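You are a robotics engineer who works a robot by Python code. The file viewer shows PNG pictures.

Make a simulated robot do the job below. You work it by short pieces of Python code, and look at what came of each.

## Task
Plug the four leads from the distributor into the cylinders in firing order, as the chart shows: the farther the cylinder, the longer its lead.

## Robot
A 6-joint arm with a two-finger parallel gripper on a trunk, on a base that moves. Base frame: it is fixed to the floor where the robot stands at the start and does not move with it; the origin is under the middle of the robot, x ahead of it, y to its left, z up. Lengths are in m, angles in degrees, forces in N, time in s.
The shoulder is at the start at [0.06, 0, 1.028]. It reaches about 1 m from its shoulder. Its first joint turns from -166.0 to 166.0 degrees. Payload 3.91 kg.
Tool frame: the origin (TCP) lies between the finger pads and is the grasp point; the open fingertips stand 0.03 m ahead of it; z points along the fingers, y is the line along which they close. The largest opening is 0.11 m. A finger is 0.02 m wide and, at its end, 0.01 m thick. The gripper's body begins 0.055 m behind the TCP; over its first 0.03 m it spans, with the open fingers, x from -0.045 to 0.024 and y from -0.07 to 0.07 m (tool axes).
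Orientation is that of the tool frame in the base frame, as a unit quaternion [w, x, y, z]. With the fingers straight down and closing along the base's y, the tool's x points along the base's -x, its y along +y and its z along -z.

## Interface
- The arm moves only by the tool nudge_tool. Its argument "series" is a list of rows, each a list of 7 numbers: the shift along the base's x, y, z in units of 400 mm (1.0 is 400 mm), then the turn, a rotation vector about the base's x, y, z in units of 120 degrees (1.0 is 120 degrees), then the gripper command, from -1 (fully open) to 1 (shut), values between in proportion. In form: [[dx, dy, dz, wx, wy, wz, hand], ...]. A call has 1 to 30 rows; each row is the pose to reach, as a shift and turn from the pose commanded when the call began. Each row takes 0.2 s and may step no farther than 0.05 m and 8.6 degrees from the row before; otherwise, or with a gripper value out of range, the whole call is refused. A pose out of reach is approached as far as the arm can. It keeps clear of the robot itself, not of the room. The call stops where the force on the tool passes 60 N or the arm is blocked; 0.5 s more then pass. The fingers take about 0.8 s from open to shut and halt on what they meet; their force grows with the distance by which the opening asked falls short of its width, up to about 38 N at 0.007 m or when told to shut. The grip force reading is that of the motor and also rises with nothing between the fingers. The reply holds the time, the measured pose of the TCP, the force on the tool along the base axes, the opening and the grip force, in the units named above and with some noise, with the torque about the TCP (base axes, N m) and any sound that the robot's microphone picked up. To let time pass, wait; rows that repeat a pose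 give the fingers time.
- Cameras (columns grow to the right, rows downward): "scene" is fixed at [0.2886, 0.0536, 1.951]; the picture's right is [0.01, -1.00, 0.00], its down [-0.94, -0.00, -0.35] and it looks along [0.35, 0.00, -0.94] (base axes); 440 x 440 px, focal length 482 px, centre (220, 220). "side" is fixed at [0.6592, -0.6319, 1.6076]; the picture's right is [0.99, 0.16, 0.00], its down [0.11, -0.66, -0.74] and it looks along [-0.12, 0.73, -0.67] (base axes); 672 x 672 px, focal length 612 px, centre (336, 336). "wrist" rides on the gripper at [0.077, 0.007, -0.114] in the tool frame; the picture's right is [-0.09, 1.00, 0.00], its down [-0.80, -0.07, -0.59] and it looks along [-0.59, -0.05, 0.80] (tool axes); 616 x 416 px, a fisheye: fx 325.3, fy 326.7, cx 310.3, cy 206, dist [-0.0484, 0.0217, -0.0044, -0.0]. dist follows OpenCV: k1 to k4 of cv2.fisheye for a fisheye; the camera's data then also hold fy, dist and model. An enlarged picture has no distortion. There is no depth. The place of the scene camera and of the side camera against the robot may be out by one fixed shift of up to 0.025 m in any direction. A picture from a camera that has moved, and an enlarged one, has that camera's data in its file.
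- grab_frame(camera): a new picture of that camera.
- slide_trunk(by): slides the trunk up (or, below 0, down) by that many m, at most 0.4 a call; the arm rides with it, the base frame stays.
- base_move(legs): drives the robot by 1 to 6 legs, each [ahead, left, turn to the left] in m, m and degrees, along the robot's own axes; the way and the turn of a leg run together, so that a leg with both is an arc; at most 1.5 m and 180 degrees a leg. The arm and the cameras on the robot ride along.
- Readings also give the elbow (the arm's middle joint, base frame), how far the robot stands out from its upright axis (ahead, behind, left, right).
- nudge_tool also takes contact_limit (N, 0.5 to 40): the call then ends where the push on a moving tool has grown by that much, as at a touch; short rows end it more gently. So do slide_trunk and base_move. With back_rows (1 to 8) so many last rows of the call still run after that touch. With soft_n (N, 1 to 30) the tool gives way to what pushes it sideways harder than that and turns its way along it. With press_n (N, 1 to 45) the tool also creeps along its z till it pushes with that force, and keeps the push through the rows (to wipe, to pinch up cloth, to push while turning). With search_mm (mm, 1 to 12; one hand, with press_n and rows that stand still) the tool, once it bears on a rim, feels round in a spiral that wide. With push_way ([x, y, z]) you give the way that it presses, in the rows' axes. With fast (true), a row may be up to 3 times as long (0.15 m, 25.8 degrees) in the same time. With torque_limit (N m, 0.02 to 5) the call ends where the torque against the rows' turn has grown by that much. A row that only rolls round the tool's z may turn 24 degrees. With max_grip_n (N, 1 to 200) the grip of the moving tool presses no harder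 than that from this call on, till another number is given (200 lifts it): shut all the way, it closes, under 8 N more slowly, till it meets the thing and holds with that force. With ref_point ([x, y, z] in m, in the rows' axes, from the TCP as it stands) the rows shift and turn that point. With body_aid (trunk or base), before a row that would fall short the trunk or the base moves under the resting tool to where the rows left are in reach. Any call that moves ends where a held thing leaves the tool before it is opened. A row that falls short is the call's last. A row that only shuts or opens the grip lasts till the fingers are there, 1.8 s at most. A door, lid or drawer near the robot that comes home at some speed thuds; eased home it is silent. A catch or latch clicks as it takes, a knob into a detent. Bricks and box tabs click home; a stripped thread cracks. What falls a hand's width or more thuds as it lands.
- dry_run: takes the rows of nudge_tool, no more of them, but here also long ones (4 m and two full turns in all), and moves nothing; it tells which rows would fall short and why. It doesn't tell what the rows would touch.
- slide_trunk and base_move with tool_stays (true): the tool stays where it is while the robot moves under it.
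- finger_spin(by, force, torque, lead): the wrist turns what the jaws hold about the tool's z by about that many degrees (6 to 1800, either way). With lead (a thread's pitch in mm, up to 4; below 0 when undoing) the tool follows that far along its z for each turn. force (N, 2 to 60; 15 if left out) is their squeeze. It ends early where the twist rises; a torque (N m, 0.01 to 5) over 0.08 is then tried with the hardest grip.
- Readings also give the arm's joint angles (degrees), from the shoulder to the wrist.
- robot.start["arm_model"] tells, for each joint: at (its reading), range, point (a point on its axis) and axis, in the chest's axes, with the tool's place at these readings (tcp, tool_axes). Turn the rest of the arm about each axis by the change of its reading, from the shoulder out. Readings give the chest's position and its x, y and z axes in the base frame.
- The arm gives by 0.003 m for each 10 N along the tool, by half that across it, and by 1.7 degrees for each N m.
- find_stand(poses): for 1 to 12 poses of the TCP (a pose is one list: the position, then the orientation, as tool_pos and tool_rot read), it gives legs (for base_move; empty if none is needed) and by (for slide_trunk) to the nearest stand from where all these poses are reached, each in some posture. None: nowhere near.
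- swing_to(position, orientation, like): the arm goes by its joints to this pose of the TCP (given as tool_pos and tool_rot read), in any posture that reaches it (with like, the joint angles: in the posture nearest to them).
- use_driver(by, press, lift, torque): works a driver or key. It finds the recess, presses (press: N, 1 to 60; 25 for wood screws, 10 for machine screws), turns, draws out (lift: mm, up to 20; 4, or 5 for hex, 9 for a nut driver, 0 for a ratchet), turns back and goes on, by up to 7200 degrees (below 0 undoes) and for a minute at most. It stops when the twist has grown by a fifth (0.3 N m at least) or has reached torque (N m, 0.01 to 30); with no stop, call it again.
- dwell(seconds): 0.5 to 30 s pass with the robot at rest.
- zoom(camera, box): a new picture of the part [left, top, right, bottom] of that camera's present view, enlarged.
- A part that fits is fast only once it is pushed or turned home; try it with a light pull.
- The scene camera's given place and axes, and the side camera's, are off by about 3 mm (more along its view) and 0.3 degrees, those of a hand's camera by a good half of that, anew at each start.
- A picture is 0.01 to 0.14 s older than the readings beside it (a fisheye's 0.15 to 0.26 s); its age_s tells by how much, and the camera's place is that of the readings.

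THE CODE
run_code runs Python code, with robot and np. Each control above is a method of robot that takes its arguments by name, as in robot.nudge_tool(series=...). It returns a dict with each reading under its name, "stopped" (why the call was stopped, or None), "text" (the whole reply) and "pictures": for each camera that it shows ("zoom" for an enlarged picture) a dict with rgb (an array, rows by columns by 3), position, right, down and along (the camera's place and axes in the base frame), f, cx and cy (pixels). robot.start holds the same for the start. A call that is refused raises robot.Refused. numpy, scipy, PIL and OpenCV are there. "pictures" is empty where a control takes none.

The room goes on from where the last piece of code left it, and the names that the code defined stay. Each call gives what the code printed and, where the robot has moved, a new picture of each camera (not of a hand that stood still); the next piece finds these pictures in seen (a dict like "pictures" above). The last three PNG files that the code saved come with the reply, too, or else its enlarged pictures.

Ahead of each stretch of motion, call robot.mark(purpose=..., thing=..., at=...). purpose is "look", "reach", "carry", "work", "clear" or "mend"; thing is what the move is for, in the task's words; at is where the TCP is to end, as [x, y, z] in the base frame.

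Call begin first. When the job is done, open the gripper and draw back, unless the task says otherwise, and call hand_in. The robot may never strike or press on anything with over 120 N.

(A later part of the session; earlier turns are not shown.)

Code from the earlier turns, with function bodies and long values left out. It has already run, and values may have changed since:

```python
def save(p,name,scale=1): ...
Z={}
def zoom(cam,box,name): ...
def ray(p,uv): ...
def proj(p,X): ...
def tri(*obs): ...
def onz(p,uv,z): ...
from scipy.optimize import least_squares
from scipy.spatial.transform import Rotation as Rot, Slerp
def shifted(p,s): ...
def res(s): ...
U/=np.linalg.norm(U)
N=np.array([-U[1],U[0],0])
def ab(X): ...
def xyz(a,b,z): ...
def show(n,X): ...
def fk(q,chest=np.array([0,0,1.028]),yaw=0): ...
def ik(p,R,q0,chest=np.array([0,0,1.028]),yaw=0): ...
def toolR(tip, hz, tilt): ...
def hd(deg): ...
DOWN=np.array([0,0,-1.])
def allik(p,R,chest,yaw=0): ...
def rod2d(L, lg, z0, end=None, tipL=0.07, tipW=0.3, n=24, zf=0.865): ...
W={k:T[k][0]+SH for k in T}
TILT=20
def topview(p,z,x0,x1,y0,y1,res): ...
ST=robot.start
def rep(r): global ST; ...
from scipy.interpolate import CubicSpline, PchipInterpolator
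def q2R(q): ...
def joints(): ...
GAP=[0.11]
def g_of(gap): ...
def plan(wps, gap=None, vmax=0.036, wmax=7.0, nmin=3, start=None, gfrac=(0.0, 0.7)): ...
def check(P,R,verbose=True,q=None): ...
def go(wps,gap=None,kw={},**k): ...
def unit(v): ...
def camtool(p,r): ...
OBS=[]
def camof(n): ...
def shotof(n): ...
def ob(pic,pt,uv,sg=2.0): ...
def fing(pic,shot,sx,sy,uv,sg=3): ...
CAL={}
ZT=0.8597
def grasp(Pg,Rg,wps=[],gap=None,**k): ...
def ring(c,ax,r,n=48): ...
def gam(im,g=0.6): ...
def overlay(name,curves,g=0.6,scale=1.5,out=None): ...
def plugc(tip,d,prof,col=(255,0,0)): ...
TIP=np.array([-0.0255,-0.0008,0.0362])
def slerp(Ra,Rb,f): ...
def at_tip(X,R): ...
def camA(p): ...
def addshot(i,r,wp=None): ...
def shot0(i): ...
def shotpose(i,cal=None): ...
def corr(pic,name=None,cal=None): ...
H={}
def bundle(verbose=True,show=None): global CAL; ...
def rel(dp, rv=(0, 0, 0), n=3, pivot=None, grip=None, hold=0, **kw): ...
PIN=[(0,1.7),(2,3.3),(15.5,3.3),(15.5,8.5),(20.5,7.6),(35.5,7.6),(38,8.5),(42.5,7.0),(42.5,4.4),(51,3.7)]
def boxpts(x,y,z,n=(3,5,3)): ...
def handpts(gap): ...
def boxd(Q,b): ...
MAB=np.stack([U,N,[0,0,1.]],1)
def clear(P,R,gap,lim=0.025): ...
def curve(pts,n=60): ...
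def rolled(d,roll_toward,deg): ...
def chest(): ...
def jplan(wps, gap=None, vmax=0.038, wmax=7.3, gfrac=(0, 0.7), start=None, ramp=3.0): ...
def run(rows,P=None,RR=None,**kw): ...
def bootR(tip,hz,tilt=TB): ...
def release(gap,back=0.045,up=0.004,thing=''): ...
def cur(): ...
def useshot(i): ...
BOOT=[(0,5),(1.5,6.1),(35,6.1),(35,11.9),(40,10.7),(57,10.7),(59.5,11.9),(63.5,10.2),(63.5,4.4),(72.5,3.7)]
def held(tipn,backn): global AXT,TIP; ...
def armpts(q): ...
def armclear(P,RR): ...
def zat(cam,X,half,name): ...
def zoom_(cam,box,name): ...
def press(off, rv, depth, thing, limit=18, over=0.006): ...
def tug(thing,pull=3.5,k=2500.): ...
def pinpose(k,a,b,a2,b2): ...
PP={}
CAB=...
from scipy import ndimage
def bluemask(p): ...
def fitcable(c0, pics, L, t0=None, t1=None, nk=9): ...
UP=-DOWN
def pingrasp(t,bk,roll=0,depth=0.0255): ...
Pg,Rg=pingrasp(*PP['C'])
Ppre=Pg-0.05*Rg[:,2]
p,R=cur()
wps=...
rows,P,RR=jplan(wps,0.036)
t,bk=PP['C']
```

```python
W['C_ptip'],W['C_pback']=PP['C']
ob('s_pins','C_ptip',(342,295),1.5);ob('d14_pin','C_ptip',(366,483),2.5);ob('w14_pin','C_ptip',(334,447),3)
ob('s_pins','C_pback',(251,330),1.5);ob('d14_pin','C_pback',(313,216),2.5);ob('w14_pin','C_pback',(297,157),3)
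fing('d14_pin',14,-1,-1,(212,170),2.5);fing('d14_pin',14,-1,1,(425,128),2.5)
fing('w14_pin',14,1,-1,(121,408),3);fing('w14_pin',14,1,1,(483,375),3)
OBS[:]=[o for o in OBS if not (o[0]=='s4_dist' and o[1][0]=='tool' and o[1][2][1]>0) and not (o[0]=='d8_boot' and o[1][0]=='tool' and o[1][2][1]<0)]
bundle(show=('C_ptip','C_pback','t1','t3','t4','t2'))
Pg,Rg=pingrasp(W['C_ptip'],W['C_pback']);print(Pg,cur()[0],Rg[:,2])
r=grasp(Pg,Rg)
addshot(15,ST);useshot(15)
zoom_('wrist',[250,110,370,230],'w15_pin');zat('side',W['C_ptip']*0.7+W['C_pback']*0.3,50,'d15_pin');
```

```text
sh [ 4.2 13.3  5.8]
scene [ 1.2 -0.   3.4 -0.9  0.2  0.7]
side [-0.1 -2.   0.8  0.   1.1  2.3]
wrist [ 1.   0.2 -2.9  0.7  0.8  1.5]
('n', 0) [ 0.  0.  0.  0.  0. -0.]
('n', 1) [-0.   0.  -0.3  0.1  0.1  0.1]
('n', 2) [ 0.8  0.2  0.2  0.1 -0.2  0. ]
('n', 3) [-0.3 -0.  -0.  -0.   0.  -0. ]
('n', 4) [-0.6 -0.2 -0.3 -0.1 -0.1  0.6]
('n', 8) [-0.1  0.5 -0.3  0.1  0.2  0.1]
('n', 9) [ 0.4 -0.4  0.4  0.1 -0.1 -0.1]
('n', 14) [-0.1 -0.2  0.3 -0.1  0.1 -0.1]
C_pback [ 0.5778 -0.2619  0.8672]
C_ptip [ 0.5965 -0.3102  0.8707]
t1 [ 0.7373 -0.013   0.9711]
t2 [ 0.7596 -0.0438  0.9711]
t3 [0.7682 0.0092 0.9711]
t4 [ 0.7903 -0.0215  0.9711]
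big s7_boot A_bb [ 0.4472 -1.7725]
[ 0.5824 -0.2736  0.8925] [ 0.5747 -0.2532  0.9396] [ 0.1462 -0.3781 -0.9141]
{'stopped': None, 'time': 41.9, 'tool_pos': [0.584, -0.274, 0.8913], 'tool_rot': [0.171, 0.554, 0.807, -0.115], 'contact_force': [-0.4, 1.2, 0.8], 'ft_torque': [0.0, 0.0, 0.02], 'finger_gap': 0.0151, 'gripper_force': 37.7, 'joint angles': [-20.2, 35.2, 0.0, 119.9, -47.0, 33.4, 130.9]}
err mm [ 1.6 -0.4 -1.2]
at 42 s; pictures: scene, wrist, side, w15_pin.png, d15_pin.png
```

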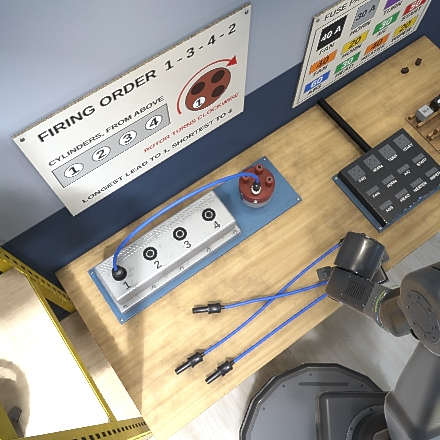

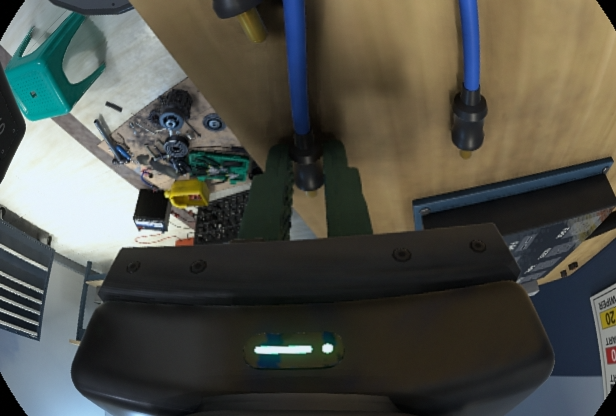

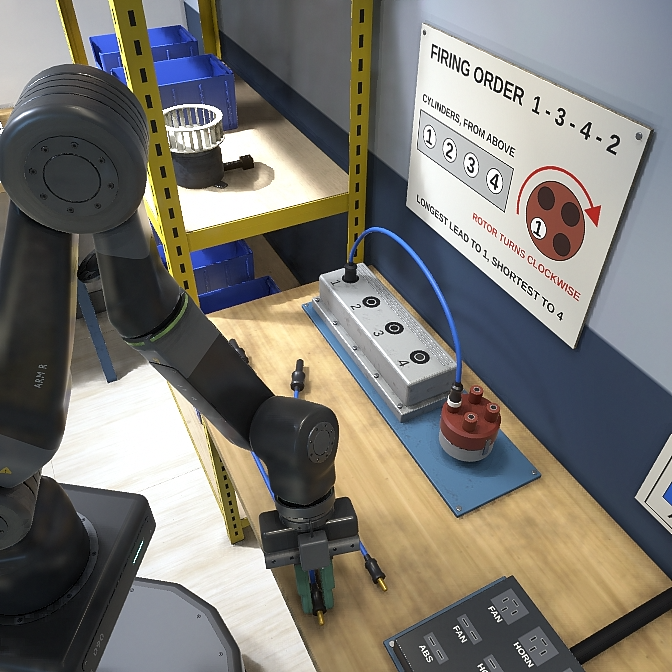

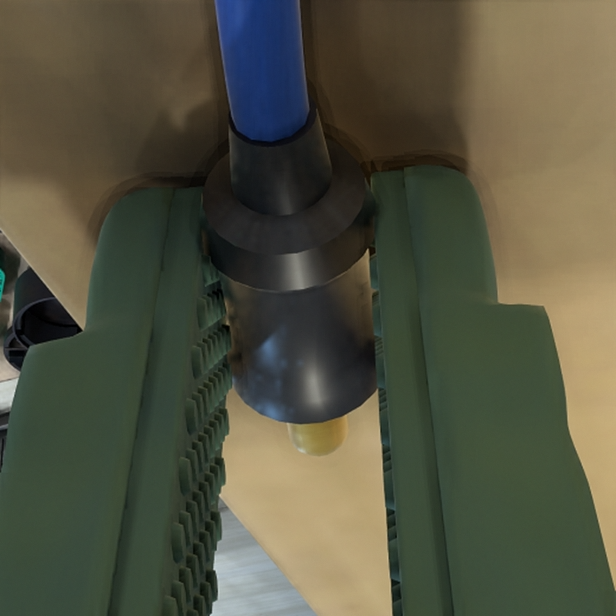

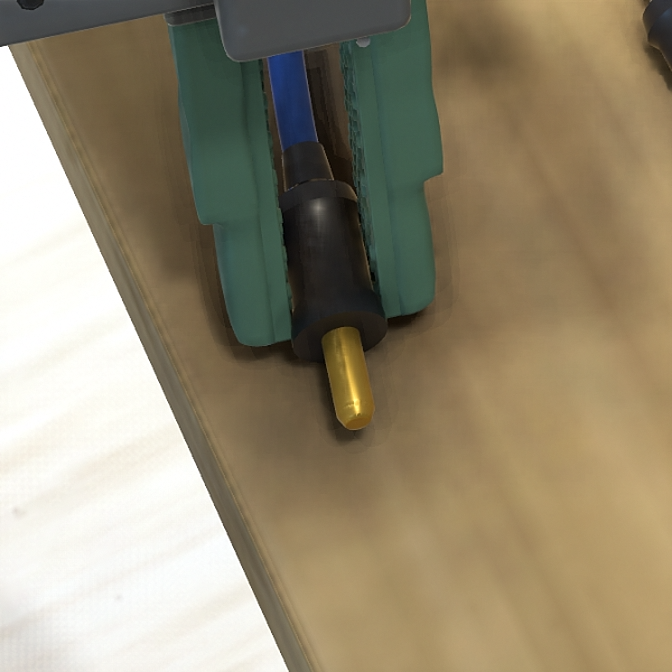

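```python
H['tipC']=H['tipA'].copy();H['backC']=H['backA'].copy()
ob('w15_pin',('held',15,'tipC'),(318,437),3);ob('d15_pin',('held',15,'tipC'),(354,423),2.5)
ob('w15_pin',('held',15,'backC'),(272,112),3);ob('d15_pin',('held',15,'backC'),(303,154),2.5)
fing('d15_pin',15,-1,-1,(291,338),3);fing('d15_pin',15,-1,1,(387,316),3)
bundle(verbose=False);print(H['tipA'],H['backA'],H['tipC'],H['backC'],CAL[('n',15)])
tl=held('tipC','backC');print(tl)
Ri=toolR(DOWN,hd(118),tl)
p,R=cur();tip0=p+R@TIP;GAP[0]=0
t3=ab(W['t3'])
wps=[at_tip(tip0+[0,0,0.05]-0.01*U,slerp(R,Ri,0.1)),at_tip(xyz(0.56,0.44,0.975),slerp(R,Ri,0.55)),at_tip(xyz(0.515,0.575,0.992),slerp(R,Ri,0.93)),at_tip(xyz(0.475,0.622,0.99),Ri),at_tip(W['t3']+[0,0,0.008],Ri)]
CAB['plug1']=np.array([W['t1']+[0,0,z]+0.005*hd(a) for z in np.linspace(0,0.03,7) for a in range(0,360,45)])
rows,P,RR=plan(wps,wmax=6,vmax=0.03);check(P,RR);clear(P,RR,0.015,lim=0.05);armclear(P,RR)
print(np.array([ab(a+b@TIP) for a,b in zip(P,RR)]))
pp,_=at_tip(W['t3']-[0,0,0.015],Ri);clear([pp],[Ri],0.026,lim=0.05)
```

```text
[-0.0255  0.      0.0354] [ 0.0224 -0.0003  0.0194] [-0.0259 -0.0002  0.0365] [ 0.0221 -0.0001  0.0178] [-0.0001  0.0005  0.0002  0.     -0.     -0.    ]
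21.23357240923463
[[-20, 33, 119, -42, 35, 125, 0], [-19, 25, 113, -21, 43, 102, 0], [-14, 24, 104, -3, 53, 83, 0], [-11, 27, 92, 10, 65, 73, 0], [-8, 33, 80, 21, 75, 67, 0], [-6, 39, 70, 31, 85, 64, 0], [-5, 46, 60, 41, 94, 64, 0], [-5, 53, 50, 52, 101, 67, 0], [-7, 59, 42, 61, 104, 70, 0], [-10, 61, 42, 65, 101, 71, 0]] [-11, 60, 44, 65, 100, 71, 0] max step [ 2.  4.  6. 11.  6. 12.]
clear: {'tip-table': (13, 0), 'tip-dist': (45, 19), 'tip-towers': (25, 19), 'tip-A': (17, 19), 'tip-plug1': (12, 19), 'finger-table': (33, 0), 'finger-towers': (32, 19), 'finger-A': (14, 19), 'finger-plug1': (14, 19), 'body-towers': (45, 19), 'body-wall': (46, 18)} rows 20
arm: {'wall': 60}
[[0.5987 0.3017 0.8798]
 [0.5951 0.3012 0.9   ]
 [0.59   0.3031 0.9209]
 [0.5851 0.311  0.9331]
 [0.581  0.3259 0.9438]
 [0.5773 0.3461 0.953 ]
 [0.5736 0.3696 0.9607]
 [0.5697 0.3946 0.967 ]
 [0.5651 0.4193 0.9718]
 [0.5595 0.4418 0.9752]
 [0.554  0.4637 0.9782]
 [0.549  0.4866 0.9813]
 [0.5433 0.51   0.9844]
 [0.5361 0.5334 0.9873]
 [0.5262 0.5563 0.99  ]
 [0.5129 0.5784 0.9921]
 [0.494  0.6041 0.9917]
 [0.4709 0.6245 0.9891]
 [0.4525 0.6284 0.983 ]
 [0.4423 0.6283 0.9791]]
clear: {'tip-dist': (22, 0), 'tip-towers': (2, 0), 'tip-A': (14, 0), 'tip-plug1': (6, 0), 'finger-dist': (29, 0), 'finger-towers': (9, 0), 'finger-A': (10, 0), 'finger-plug1': (4, 0), 'body-dist': (32, 0), 'body-towers': (36, 0), 'body-wall': (47, 0)} rows 1
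at 42 s; pictures: none, as the robot has not moved
```

```python
robot.mark(purpose='carry',thing='the third-longest lead into the next tower clockwise (cylinder 3)',at=pp.tolist())
r=run(rows+[rows[-1]],P,RR)
addshot(16,ST);useshot(16)
zoom_('wrist',[235,110,385,260],'w16_pin');zat('side',W['t3']+[0,0,0.02],56,'d16_pin');zoom_('scene',[215,135,295,215],'s16_pin');
```

```text
{'stopped': None, 'time': 46.4, 'tool_pos': [0.7811, -0.0126, 1.0145], 'tool_rot': [-0.483, 0.425, 0.708, 0.291], 'contact_force': [0.5, -1.1, 0.5], 'ft_torque': [-0.03, -0.05, -0.01], 'finger_gap': 0.0151, 'gripper_force': 38.0, 'joint angles': [-10.8, 60.4, 0.0, 43.5, 64.7, 100.3, 70.2]}
err mm [ 1.3  0.  -2. ] deg [-0.06 -0.13 -0.01]
at 46 s; pictures: scene, wrist, side, w16_pin.png, d16_pin.png, s16_pin.png
```

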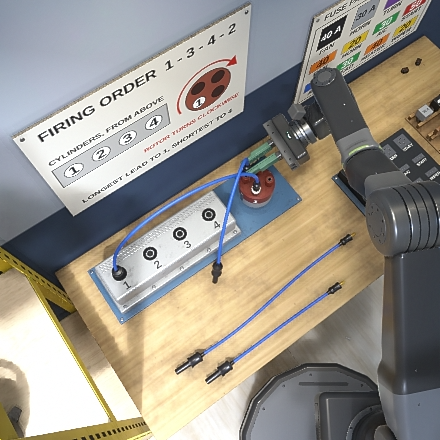

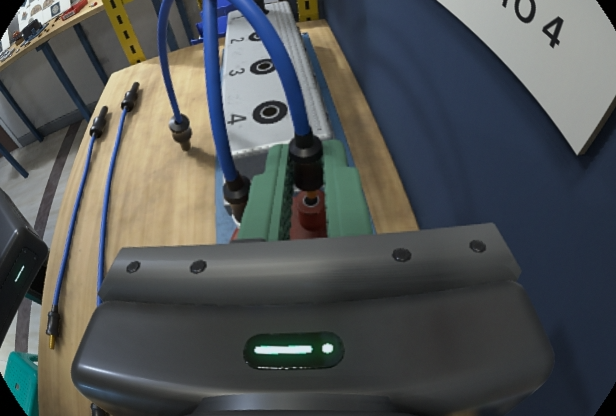

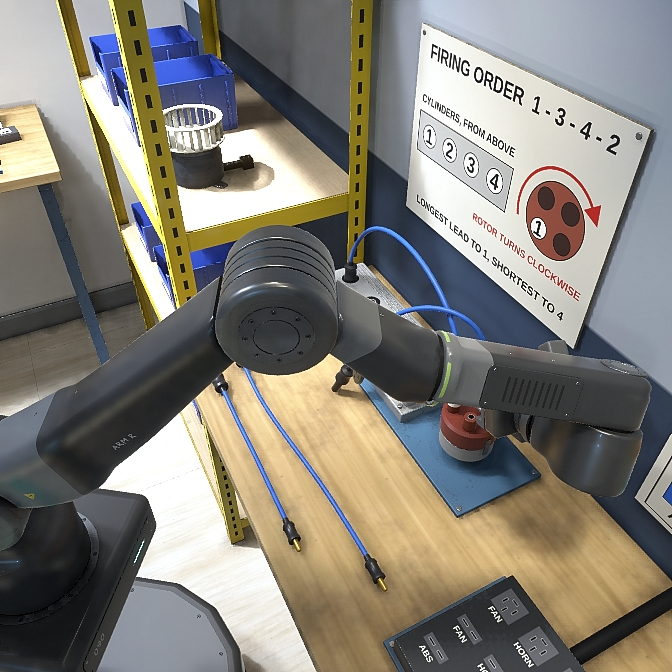

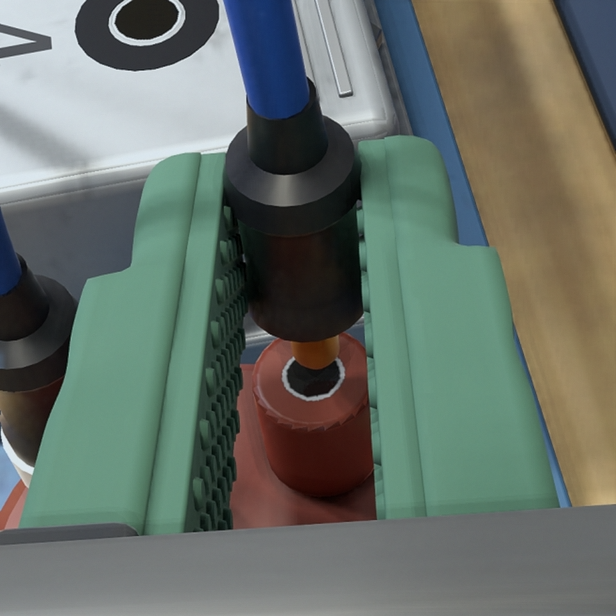

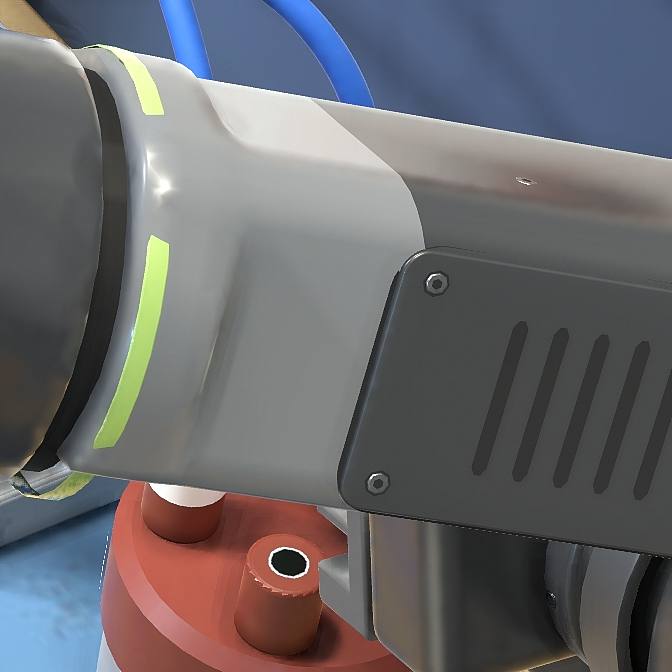

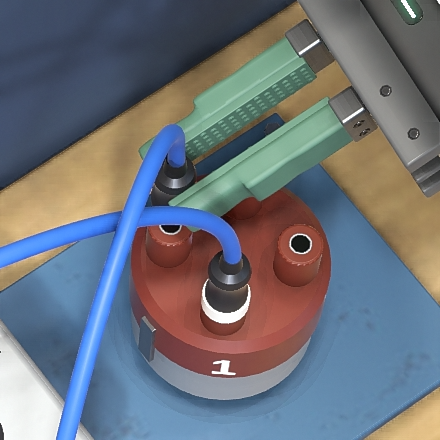

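```python
ob('w16_pin','t3',(313.7,377),1);ob('w16_pin','c4',(147,15),2)
ob('w16_pin',('held',16,'tipC'),(316,354),2.5);ob('w16_pin',('held',16,'backC'),(282,93),3)
ob('s16_pin',('held',16,'backC'),(176,161),2.5);ob('s16_pin','t2',(300,243),1);ob('d16_pin','t2',(288.5,563),1.5)
fing('s16_pin',16,1,-1,(171,205),2.5)
bundle(verbose=False);print(CAL[('n',16)],H['tipC'],H['backC'])
p,R=cur();tipw=p+R@H['tipC'];off=W['t3']-tipw;ax=unit(R@(H['tipC']-H['backC']));print(off,ax)
overlay('w16_pin',plugc(tipw,ax,PIN)+[(ring(W['t3'],DOWN,0.0044),(0,255,0))],g=0.7);
```

```text
[-0.0007  0.0003 -0.0006 -0.0005 -0.0006  0.0003] [-0.0261 -0.0002  0.0364] [ 0.0221 -0.0001  0.018 ]
[-0.0004 -0.0007 -0.0057] [ 0.0032 -0.007  -1.    ]
at 46 s; pictures: w16_pin_o.png
```

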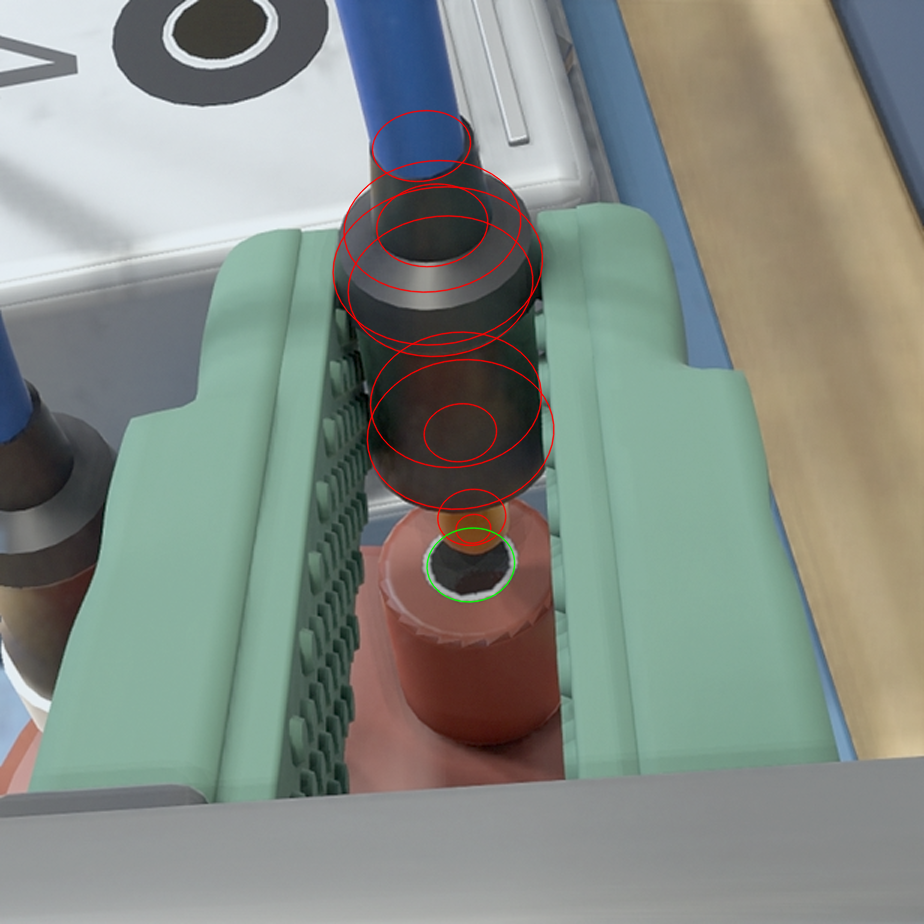

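```python
held('tipC','backC')
r=press(off,np.zeros(3),0.0152,'press the third-longest lead home in its tower',over=0.0065)
if 'snap' in r['text']:
    r=tug('light pull on the third-longest lead in its tower')
addshot(17,ST);useshot(17)
zoom_('wrist',[265,125,365,225],'w17_pin');zoom_('scene',[180,225,260,305],'s17_boot');zoom_('side',[295,325,395,425],'d17_boot');
```

```text
{'stopped': None, 'time': 48.3, 'tool_pos': [0.7798, -0.0121, 0.9929], 'tool_rot': [-0.488, 0.42, 0.705, 0.296], 'contact_force': [-0.6, 2.6, 15.7], 'ft_torque': [0.39, 0.21, -0.09], 'finger_gap': 0.0151, 'gripper_force': 37.6, 'joint angles': [-10.6, 62.4, 0.0, 43.9, 65.2, 99.8, 67.9]}
heard: snap
went [-0.0006 -0.0001 -0.0217] wanted [-0.0004 -0.0007 -0.0209]
{'stopped': None, 'time': 49.2, 'tool_pos': [0.7797, -0.0117, 0.9933], 'tool_rot': [-0.483, 0.425, 0.708, 0.291], 'contact_force': [0.7, 3.2, -5.2], 'ft_torque': [0.09, -0.03, -0.04], 'finger_gap': 0.0151, 'gripper_force': 37.9, 'joint angles': [-10.8, 61.8, 0.0, 44.3, 64.5, 99.4, 68.2]}
mean force: [0.32, 3.66, -4.88]
at 49 s; pictures: scene, wrist, side, w17_pin.png, s17_boot.png, d17_boot.png
```

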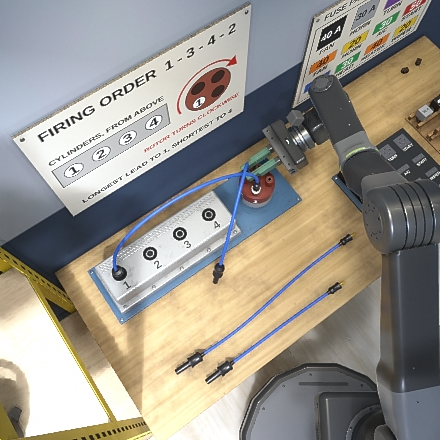

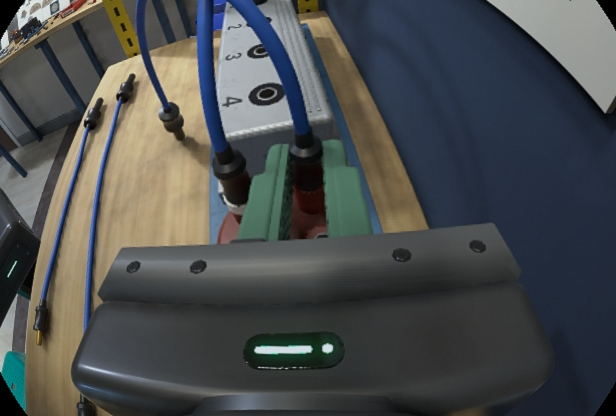

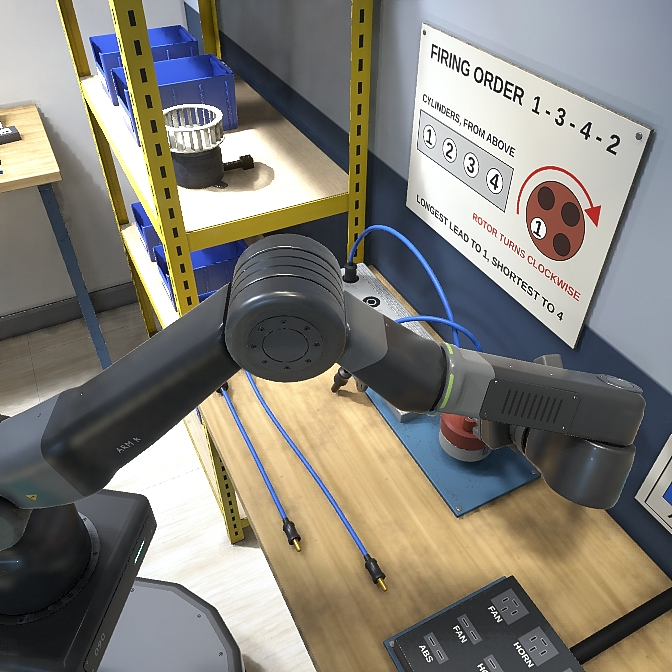

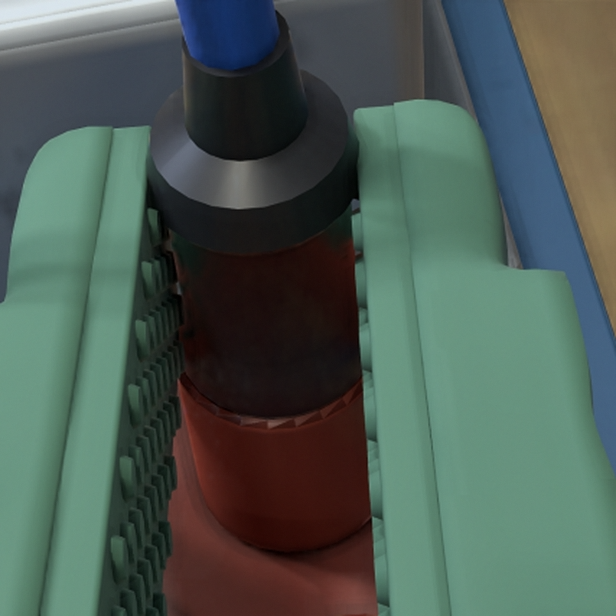

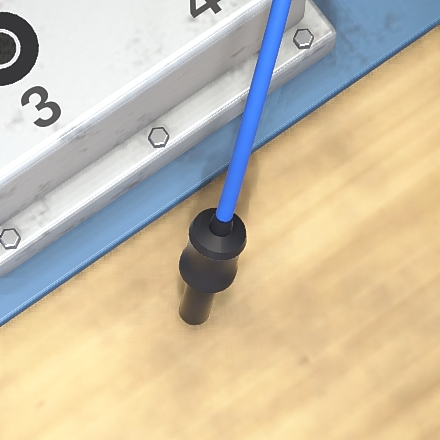

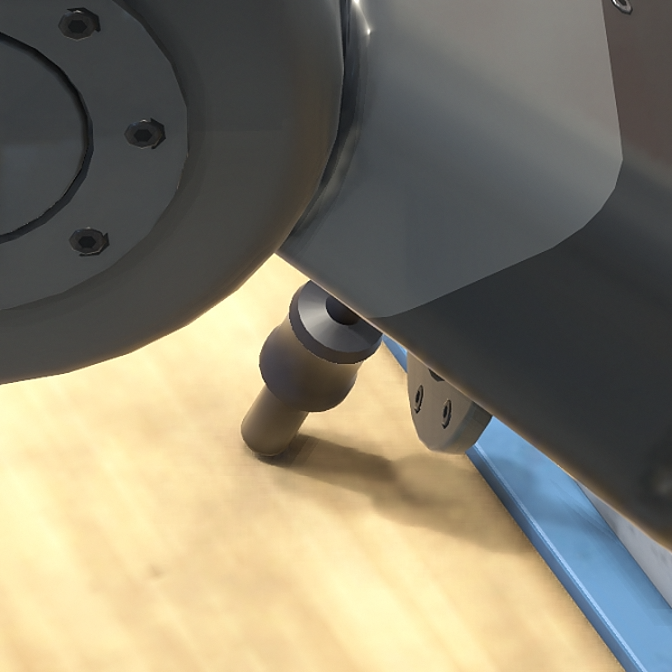

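```python
r=release(0.023,back=0.05,up=0.004,thing='the third-longest lead, seated in its tower')
addshot(18,ST);useshot(18)
zoom_('scene',[180,225,260,305],'s18_boot');zoom_('side',[295,325,395,425],'d18_boot');zat('wrist',[0.56,0.065,0.89],45,'w18_boot');
```

```text
{'stopped': None, 'time': 51.1, 'tool_pos': [0.8019, -0.0555, 1.0186], 'tool_rot': [-0.483, 0.425, 0.708, 0.291], 'contact_force': [-0.1, 0.9, 0.0], 'ft_torque': [-0.01, 0.03, 0.02], 'finger_gap': 0.0231, 'gripper_force': 0.0, 'joint angles': [-6.9, 62.2, 0.0, 39.3, 64.1, 104.8, 70.9]}
at 51 s; pictures: scene, wrist, side, s18_boot.png, d18_boot.png, w18_boot.png
```

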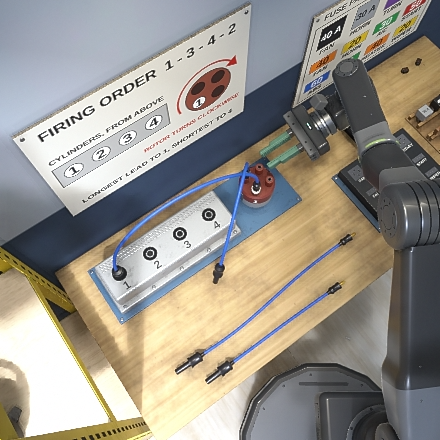

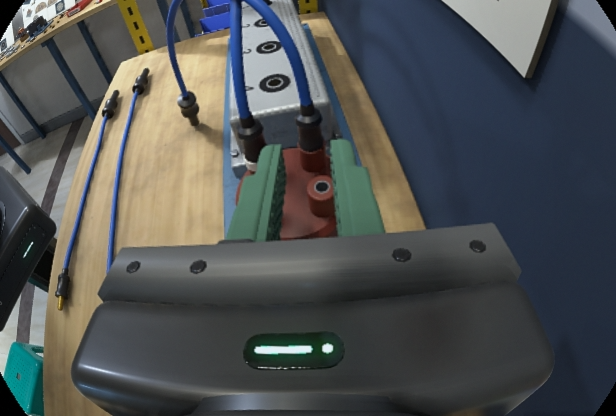

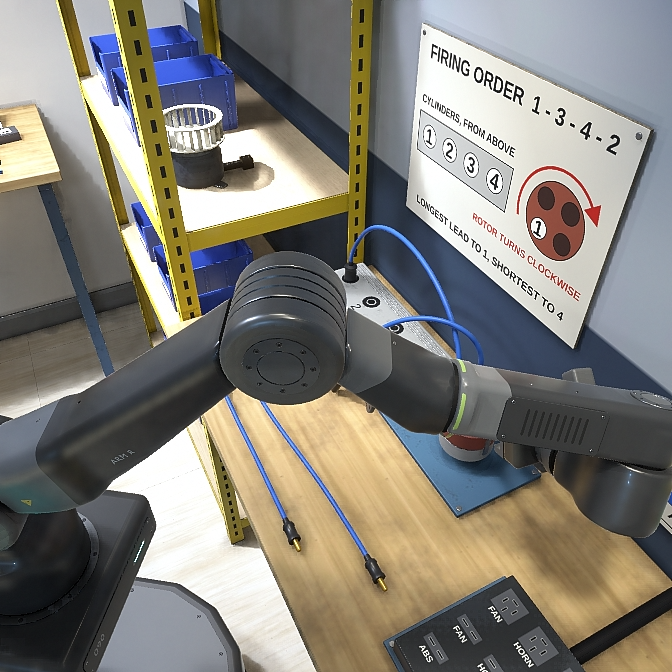

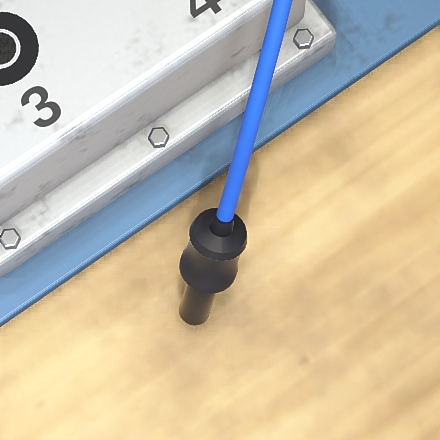

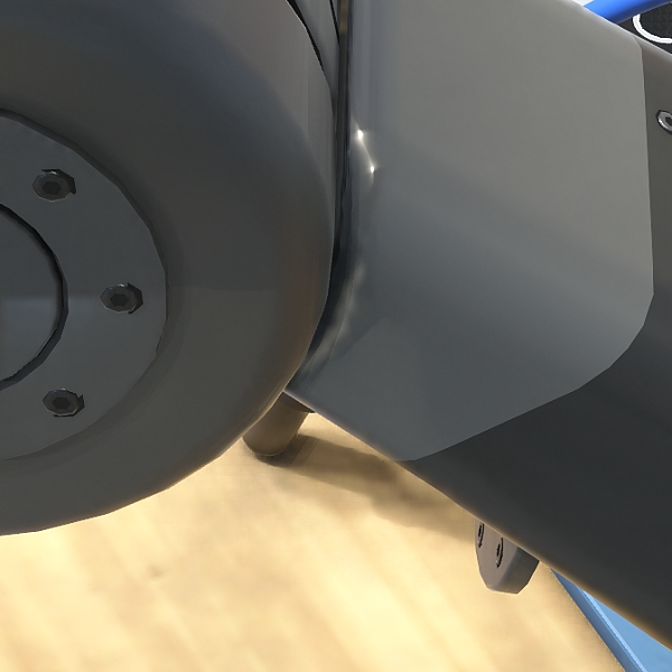

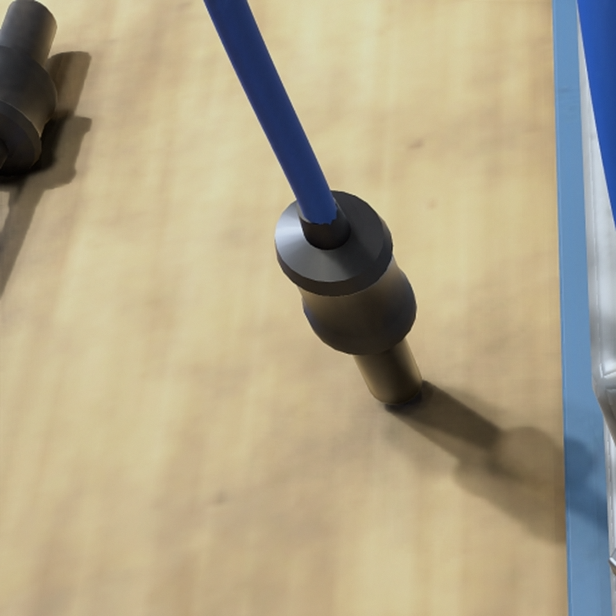

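```python
bt,e1=tri((corr('s18_boot'),(194,313)),(corr('w18_boot'),(398,385)),(corr('d17_boot'),(265,439)));bb,e2=tri((corr('s18_boot'),(225,214)),(corr('w18_boot'),(317,206)))
def showboot(bt,bb):
    show('tip',bt);show('back',bb);d=unit(bt-bb);print('len',np.linalg.norm(bt-bb),'pitch',np.degrees(np.arcsin(d[2])),'heading',np.degrees(np.arctan2(d[1],d[0])));return d
d=showboot(bt,bb);print(e1,e2)
Z['s18_all']=seen['scene'];Z['d18_all']=seen['side'];Z['w18_all']=seen['wrist']
c0=curve([W['t3']+[0,0,0.036],xyz(0.435,0.62,1.05),xyz(0.40,0.59,1.085),xyz(0.34,0.545,1.06),bb-d*0.06,bb])
CAB['C']=fitcable(c0,['s18_all','w18_all'],0.331,UP,d);print((CAB['C']@MAB)[::6])
overlay('s18_all',[(CAB['A'],(255,0,0)),(CAB['C'],(255,0,0))],g=1,scale=2);overlay('w18_all',[(CAB['A'],(255,0,0)),(CAB['C'],(255,0,0))],g=1)
CAB['plug3']=np.array([W['t3']+[0,0,z]+0.005*hd(a) for z in np.linspace(0,0.03,7) for a in range(0,360,45)])
G=bt-d*0.0495
Rg=bootR(d,hd(8)+0.6*DOWN);Pg=G-0.0225*Rg[:,2];Ppre=Pg-0.05*Rg[:,2];print(Rg[:,2])
clear([Pg],[Rg],0.044,lim=0.05)
print(np.round(ik(Pg,Rg,np.array([-45,40,100,-60,30,110.]),chest())[0]))
```

```text
tip xyz [0.5501 0.0775 0.862 ] ab [0.2591 0.4914 0.862 ]
back xyz [0.5742 0.0647 0.9305] ab [0.2836 0.5034 0.9305]
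len 0.07377246490587008 pitch -68.27369316587986 heading 151.88612030973135
[0.0001, 0.0007, 0.0007] [0.0001, 0.0001]
[[0.4427 0.6282 1.0073]
 [0.4282 0.622  1.0401]
 [0.4198 0.6075 1.0698]
 [0.4052 0.589  1.0918]
 [0.3784 0.5736 1.0896]
 [0.3572 0.5582 1.0693]
 [0.3368 0.5317 1.068 ]
 [0.3075 0.523  1.0585]
 [0.2874 0.5246 1.0333]
 [0.2852 0.5152 0.9786]]
[ 0.6551  0.1589 -0.7386]
clear: {'tip-table': (30, 0), 'tip-plate': (40, 0), 'tip-flange': (31, 0), 'tip-head': (35, 0), 'tip-C': (21, 0), 'finger-table': (45, 0), 'finger-head': (44, 0), 'finger-C': (21, 0), 'body-C': (35, 0)} rows 1
[ -52.   37.  118. -113.   27.  163.]
at 51 s; pictures: s18_all_o.png, w18_all_o.png
```

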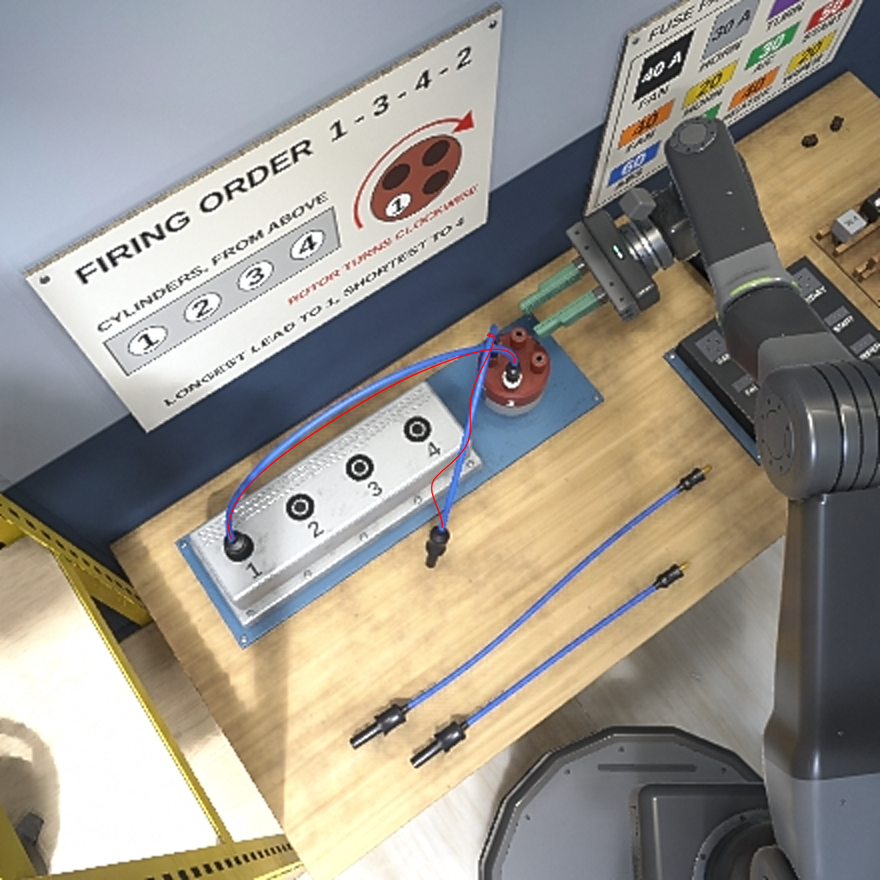

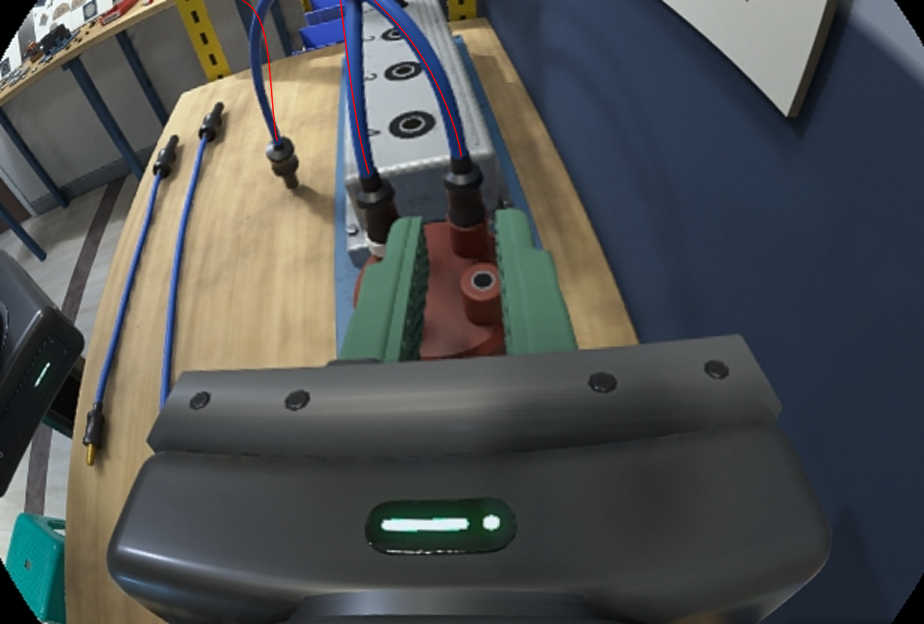

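```python
def elastica(p0,t0,p1,t1,L,n=40,through=None):
    # least-bending curve of length L between two clamped ends
    ds=L/n;s=np.linspace(0,1,n+1)[:,None];m=L*1.1
    C0=(2*s**3-3*s**2+1)*p0+(s**3-2*s**2+s)*m*t0+(-2*s**3+3*s**2)*p1+(s**3-s**2)*m*t1
    def f(x):
        C=np.vstack([p0,x.reshape(-1,3),p1]);e=np.diff(C,axis=0)/ds;E=np.vstack([t0,e,t1])
        return np.r_[np.diff(E,axis=0).ravel(),10*(np.linalg.norm(e,axis=1)-1)]
    o=least_squares(f,C0[1:-1].ravel(),x_scale=0.01);return curve(np.vstack([p0,o.x.reshape(-1,3),p1]))
CAB['C']=elastica(W['t3']+[0,0,0.036],UP,bb,d,0.331,n=20);print((CAB['C']@MAB)[::6])
overlay('w18_all',[(CAB['C'],(255,0,0))],g=1)
for h in (-10,-2,5):
    Rg=bootR(d,hd(h)+0.4*DOWN);Pg=G-0.0225*Rg[:,2]
    print(h,Rg[:,2],np.round(ik(Pg,Rg,np.array([-45,40,100,-100,30,150.]),chest())[0]))
Rg=bootR(d,hd(-2)+0.4*DOWN);Pg=G-0.0225*Rg[:,2];Ppre=Pg-0.055*Rg[:,2]
clear([Pg],[Rg],0.046,lim=0.05)
p,R=cur()
wps=[(xyz(0.50,0.50,1.0),slerp(R,toolR(U,DOWN,0),0.4),[-12,35,80,35,75,75]),(Ppre-0.02*Rg[:,2]+xyz(0.03,-0.03,0.0),Rg,[-55,30,120,-95,30,148]),(Ppre,Rg)]
rows,P,RR=jplan(wps,0.046);clear(P,RR,0.046,lim=0.05);armclear(P,RR);print(np.round(P@MAB,3)[::2])
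```

```text
[[0.4427 0.6282 1.0073]
 [0.4361 0.6225 1.0396]
 [0.4204 0.6089 1.0659]
 [0.3977 0.5894 1.0808]
 [0.3721 0.5679 1.0815]
 [0.3481 0.5481 1.0691]
 [0.3283 0.5323 1.0471]
 [0.3132 0.521  1.0193]
 [0.3017 0.5133 0.9887]
 [0.2919 0.5076 0.957 ]]
-10 [ 0.6339 -0.0552 -0.7714] [-61.  40. 111. -76.  37. 142.]
-2 [ 0.6512  0.0536 -0.757 ] [-57.  38. 116. -93.  31. 151.]
5 [ 0.6553  0.1488 -0.7406] [ -52.   37.  118. -111.   27.  161.]
clear: {'tip-table': (31, 0), 'tip-plate': (38, 0), 'tip-flange': (28, 0), 'tip-head': (32, 0), 'tip-C': (22, 0), 'finger-table': (46, 0), 'finger-flange': (46, 0), 'finger-head': (40, 0), 'finger-C': (22, 0), 'body-C': (39, 0)} rows 1
joint waypoints [[-7, 62, 39, 64, 105, 71], [-10, 44, 68, 39, 85, 59], [-63, 25, 124, -81, 34, 143], [-64, 31, 118, -79, 35, 142]] rows 24 min|J5| 34
clear: {'tip-dist': (34, 3), 'tip-towers': (22, 2), 'tip-A': (32, 2), 'tip-plug1': (28, 2), 'tip-C': (38, 1), 'tip-plug3': (35, 1), 'finger-dist': (47, 4), 'finger-towers': (35, 3), 'finger-A': (50, 2), 'finger-plug1': (48, 3), 'finger-C': (47, 19), 'body-C': (46, 18)} rows 24
arm: {'wall': 77}
[[0.513 0.609 1.019]
 [0.504 0.559 1.017]
 [0.5   0.497 0.998]
 [0.503 0.451 0.973]
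 [0.506 0.417 0.959]
 [0.507 0.396 0.956]
 [0.502 0.393 0.961]
 [0.482 0.403 0.97 ]
 [0.439 0.42  0.979]
 [0.372 0.43  0.984]
 [0.297 0.421 0.983]
 [0.255 0.446 0.971]]
at 51 s; pictures: w18_all_o.png
```

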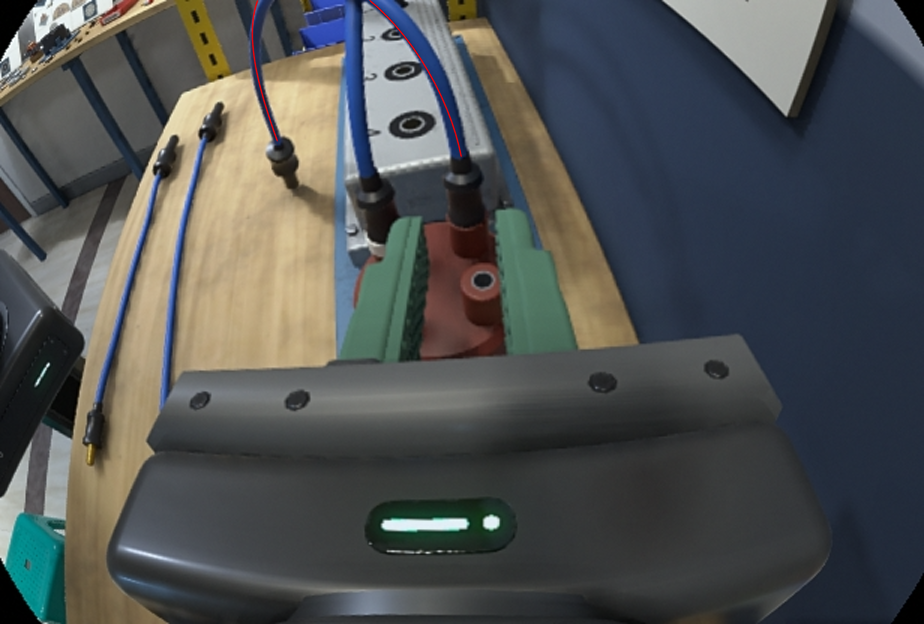

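```python
def hplan(pos,Rend,qguess,gap=None,frac=None,vmax=0.036,wmax=7.3,gfrac=(0.15,0.7),ramp=3.0):
    # position along a smooth curve through pos; orientation as the joints would turn it
    p0,R0_=cur();ch=chest();q0=ik(p0,R0_,joints(),ch)[0];q1,e=ik(pos[-1],Rend,np.array(qguess,float),ch);assert e<1e-4
    Ps=np.array([p0]+list(pos));s=np.r_[0,np.cumsum(np.linalg.norm(np.diff(Ps,axis=0),axis=1))];s/=s[-1]
    fr=s if frac is None else np.r_[0,frac]
    ss=np.linspace(0,1,120);fp=CubicSpline(s,Ps,bc_type='natural');ff=PchipInterpolator(s,fr)
    def ev(t): return fp(t),Rot.from_matrix([fk(q0+f*(q1-q0),ch)[1] for f in ff(t)])
    P,R=ev(ss);c=np.r_[0,np.cumsum(np.maximum(np.linalg.norm(np.diff(P,axis=0),axis=1)/vmax,np.degrees((R[1:]*R[:-1].inv()).magnitude())/wmax))]
    n=int(np.ceil(c[-1]+ramp-1));v=np.minimum(1,np.minimum(np.arange(1,n+1),np.arange(n,0,-1))/ramp)
    P,R=ev(np.interp(np.cumsum(v)/v.sum()*c[-1],c,ss));g0=GAP[0];g1=g0 if gap is None else gap;Ri_=Rot.from_matrix(R0_).inv();rows=[]
    for i in range(n):
        f=np.clip(((i+1)/n-gfrac[0])/(gfrac[1]-gfrac[0]),0,1)
        rows.append([float(x) for x in [*((P[i]-p0)/0.4),*(np.degrees((R[i]*Ri_).as_rotvec())/120),g_of(g0+(g1-g0)*f)]])
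    return rows,P,R.as_matrix()
rows,P,RR=hplan([xyz(0.495,0.53,1.015),xyz(0.41,0.44,1.0),xyz(0.30,0.425,0.985),Ppre],Rg,[-64,31,118,-79,35,142],0.046,frac=[0.15,0.55,0.92,1])
check(P,RR);clear(P,RR,0.046,lim=0.06);armclear(P,RR);print(np.round(P@MAB,3)[::2]);print(robot.dry_run(series=rows+[rows[-1]])['text'])
```

```text
[[-7, 61, 42, 62, 104, 71, 0], [-8, 55, 50, 52, 102, 75, 0], [-12, 49, 57, 40, 98, 80, 0], [-16, 45, 63, 29, 94, 87, 0], [-23, 41, 70, 17, 89, 93, 0], [-30, 37, 77, 5, 83, 100, 0], [-38, 34, 85, -7, 76, 108, 0], [-46, 31, 94, -19, 68, 116, 0], [-53, 29, 103, -32, 61, 124, 0], [-59, 27, 111, -45, 54, 131, 0], [-62, 26, 117, -59, 46, 137, 0], [-63, 28, 120, -74, 38, 141, 0], [-64, 31, 118, -79, 35, 142, 0]] [-64, 31, 118, -79, 35, 142, 0] max step [4. 3. 4. 7. 4. 4.]
clear: {'tip-dist': (30, 4), 'tip-towers': (14, 3), 'tip-A': (33, 2), 'tip-plug1': (28, 3), 'tip-C': (31, 22), 'tip-plug3': (35, 1), 'finger-dist': (41, 4), 'finger-towers': (28, 3), 'finger-A': (48, 4), 'finger-plug1': (43, 4), 'finger-C': (46, 21), 'finger-plug3': (55, 2), 'body-A': (37, 10), 'body-plug1': (48, 10), 'body-C': (23, 15), 'cam-A': (39, 9), 'cam-C': (25, 10), 'wrist-C': (55, 13)} rows 25
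arm: {'wall': 76, 'A': 78, 'C': 79}
[[0.513 0.606 1.019]
 [0.506 0.565 1.017]
 [0.494 0.528 1.015]
 [0.479 0.501 1.012]
 [0.463 0.481 1.008]
 [0.444 0.463 1.005]
 [0.423 0.447 1.002]
 [0.397 0.434 0.999]
 [0.372 0.425 0.996]
 [0.347 0.42  0.993]
 [0.318 0.421 0.989]
 [0.276 0.437 0.978]
 [0.249 0.456 0.967]]
every row is in reach
at 51 s; pictures: scene, wrist, side
```

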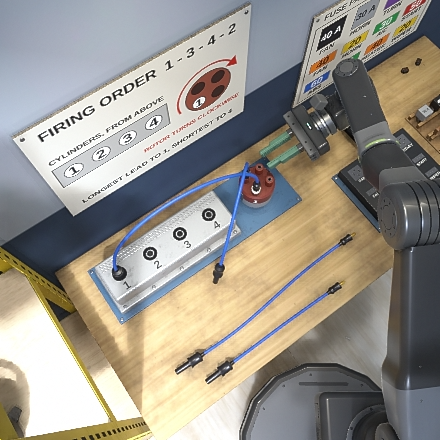

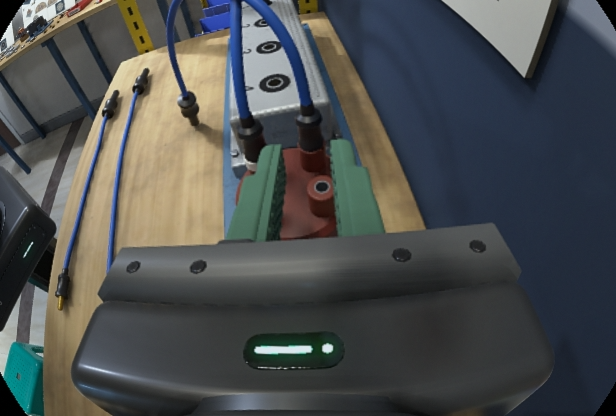

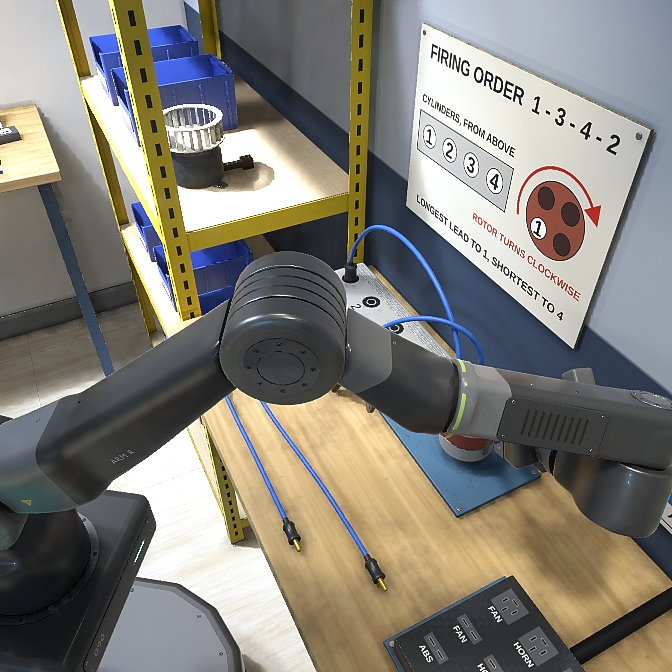

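```python
rows,P,RR=hplan([xyz(0.50,0.525,1.02),xyz(0.41,0.428,1.0),xyz(0.30,0.418,0.985),Ppre],Rg,[-64,31,118,-79,35,142],0.046,frac=[0.15,0.55,0.92,1])
clear(P,RR,0.046,lim=0.04)
robot.mark(purpose='reach',thing='the third-longest lead, boot end',at=Pg.tolist())
r=run(rows+[rows[-1]],P,RR)
addshot(19,ST);useshot(19)
zat('wrist',0.5*(bt+bb),70,'w19_boot');zat('side',0.5*(bt+bb),50,'d19_boot')
overlay('w19_boot',plugc(bt,d,BOOT),g=0.8);overlay('d19_boot',plugc(bt,d,BOOT),g=0.8);
```

```text
clear: {'tip-dist': (37, 3), 'tip-towers': (20, 3), 'tip-A': (35, 0), 'tip-plug1': (33, 2), 'tip-C': (35, 22), 'tip-plug3': (37, 1), 'finger-towers': (34, 3), 'body-C': (33, 13), 'cam-C': (33, 11)} rows 25
{'stopped': None, 'time': 57.2, 'tool_pos': [0.516, 0.0647, 0.9665], 'tool_rot': [0.346, 0.07, 0.934, 0.054], 'contact_force': [0.1, 0.0, -1.0], 'ft_torque': [0.0, -0.02, -0.01], 'finger_gap': 0.046, 'gripper_force': 0.1, 'joint angles': [-63.5, 31.0, 0.0, 117.7, -79.8, 34.7, 142.1]}
err mm [ 0.2 -0.  -0.1] deg [-0.14 -0.22  0.06]
at 57 s; pictures: scene, wrist, side, d19_boot.png, w19_boot_o.png, d19_boot_o.png
```

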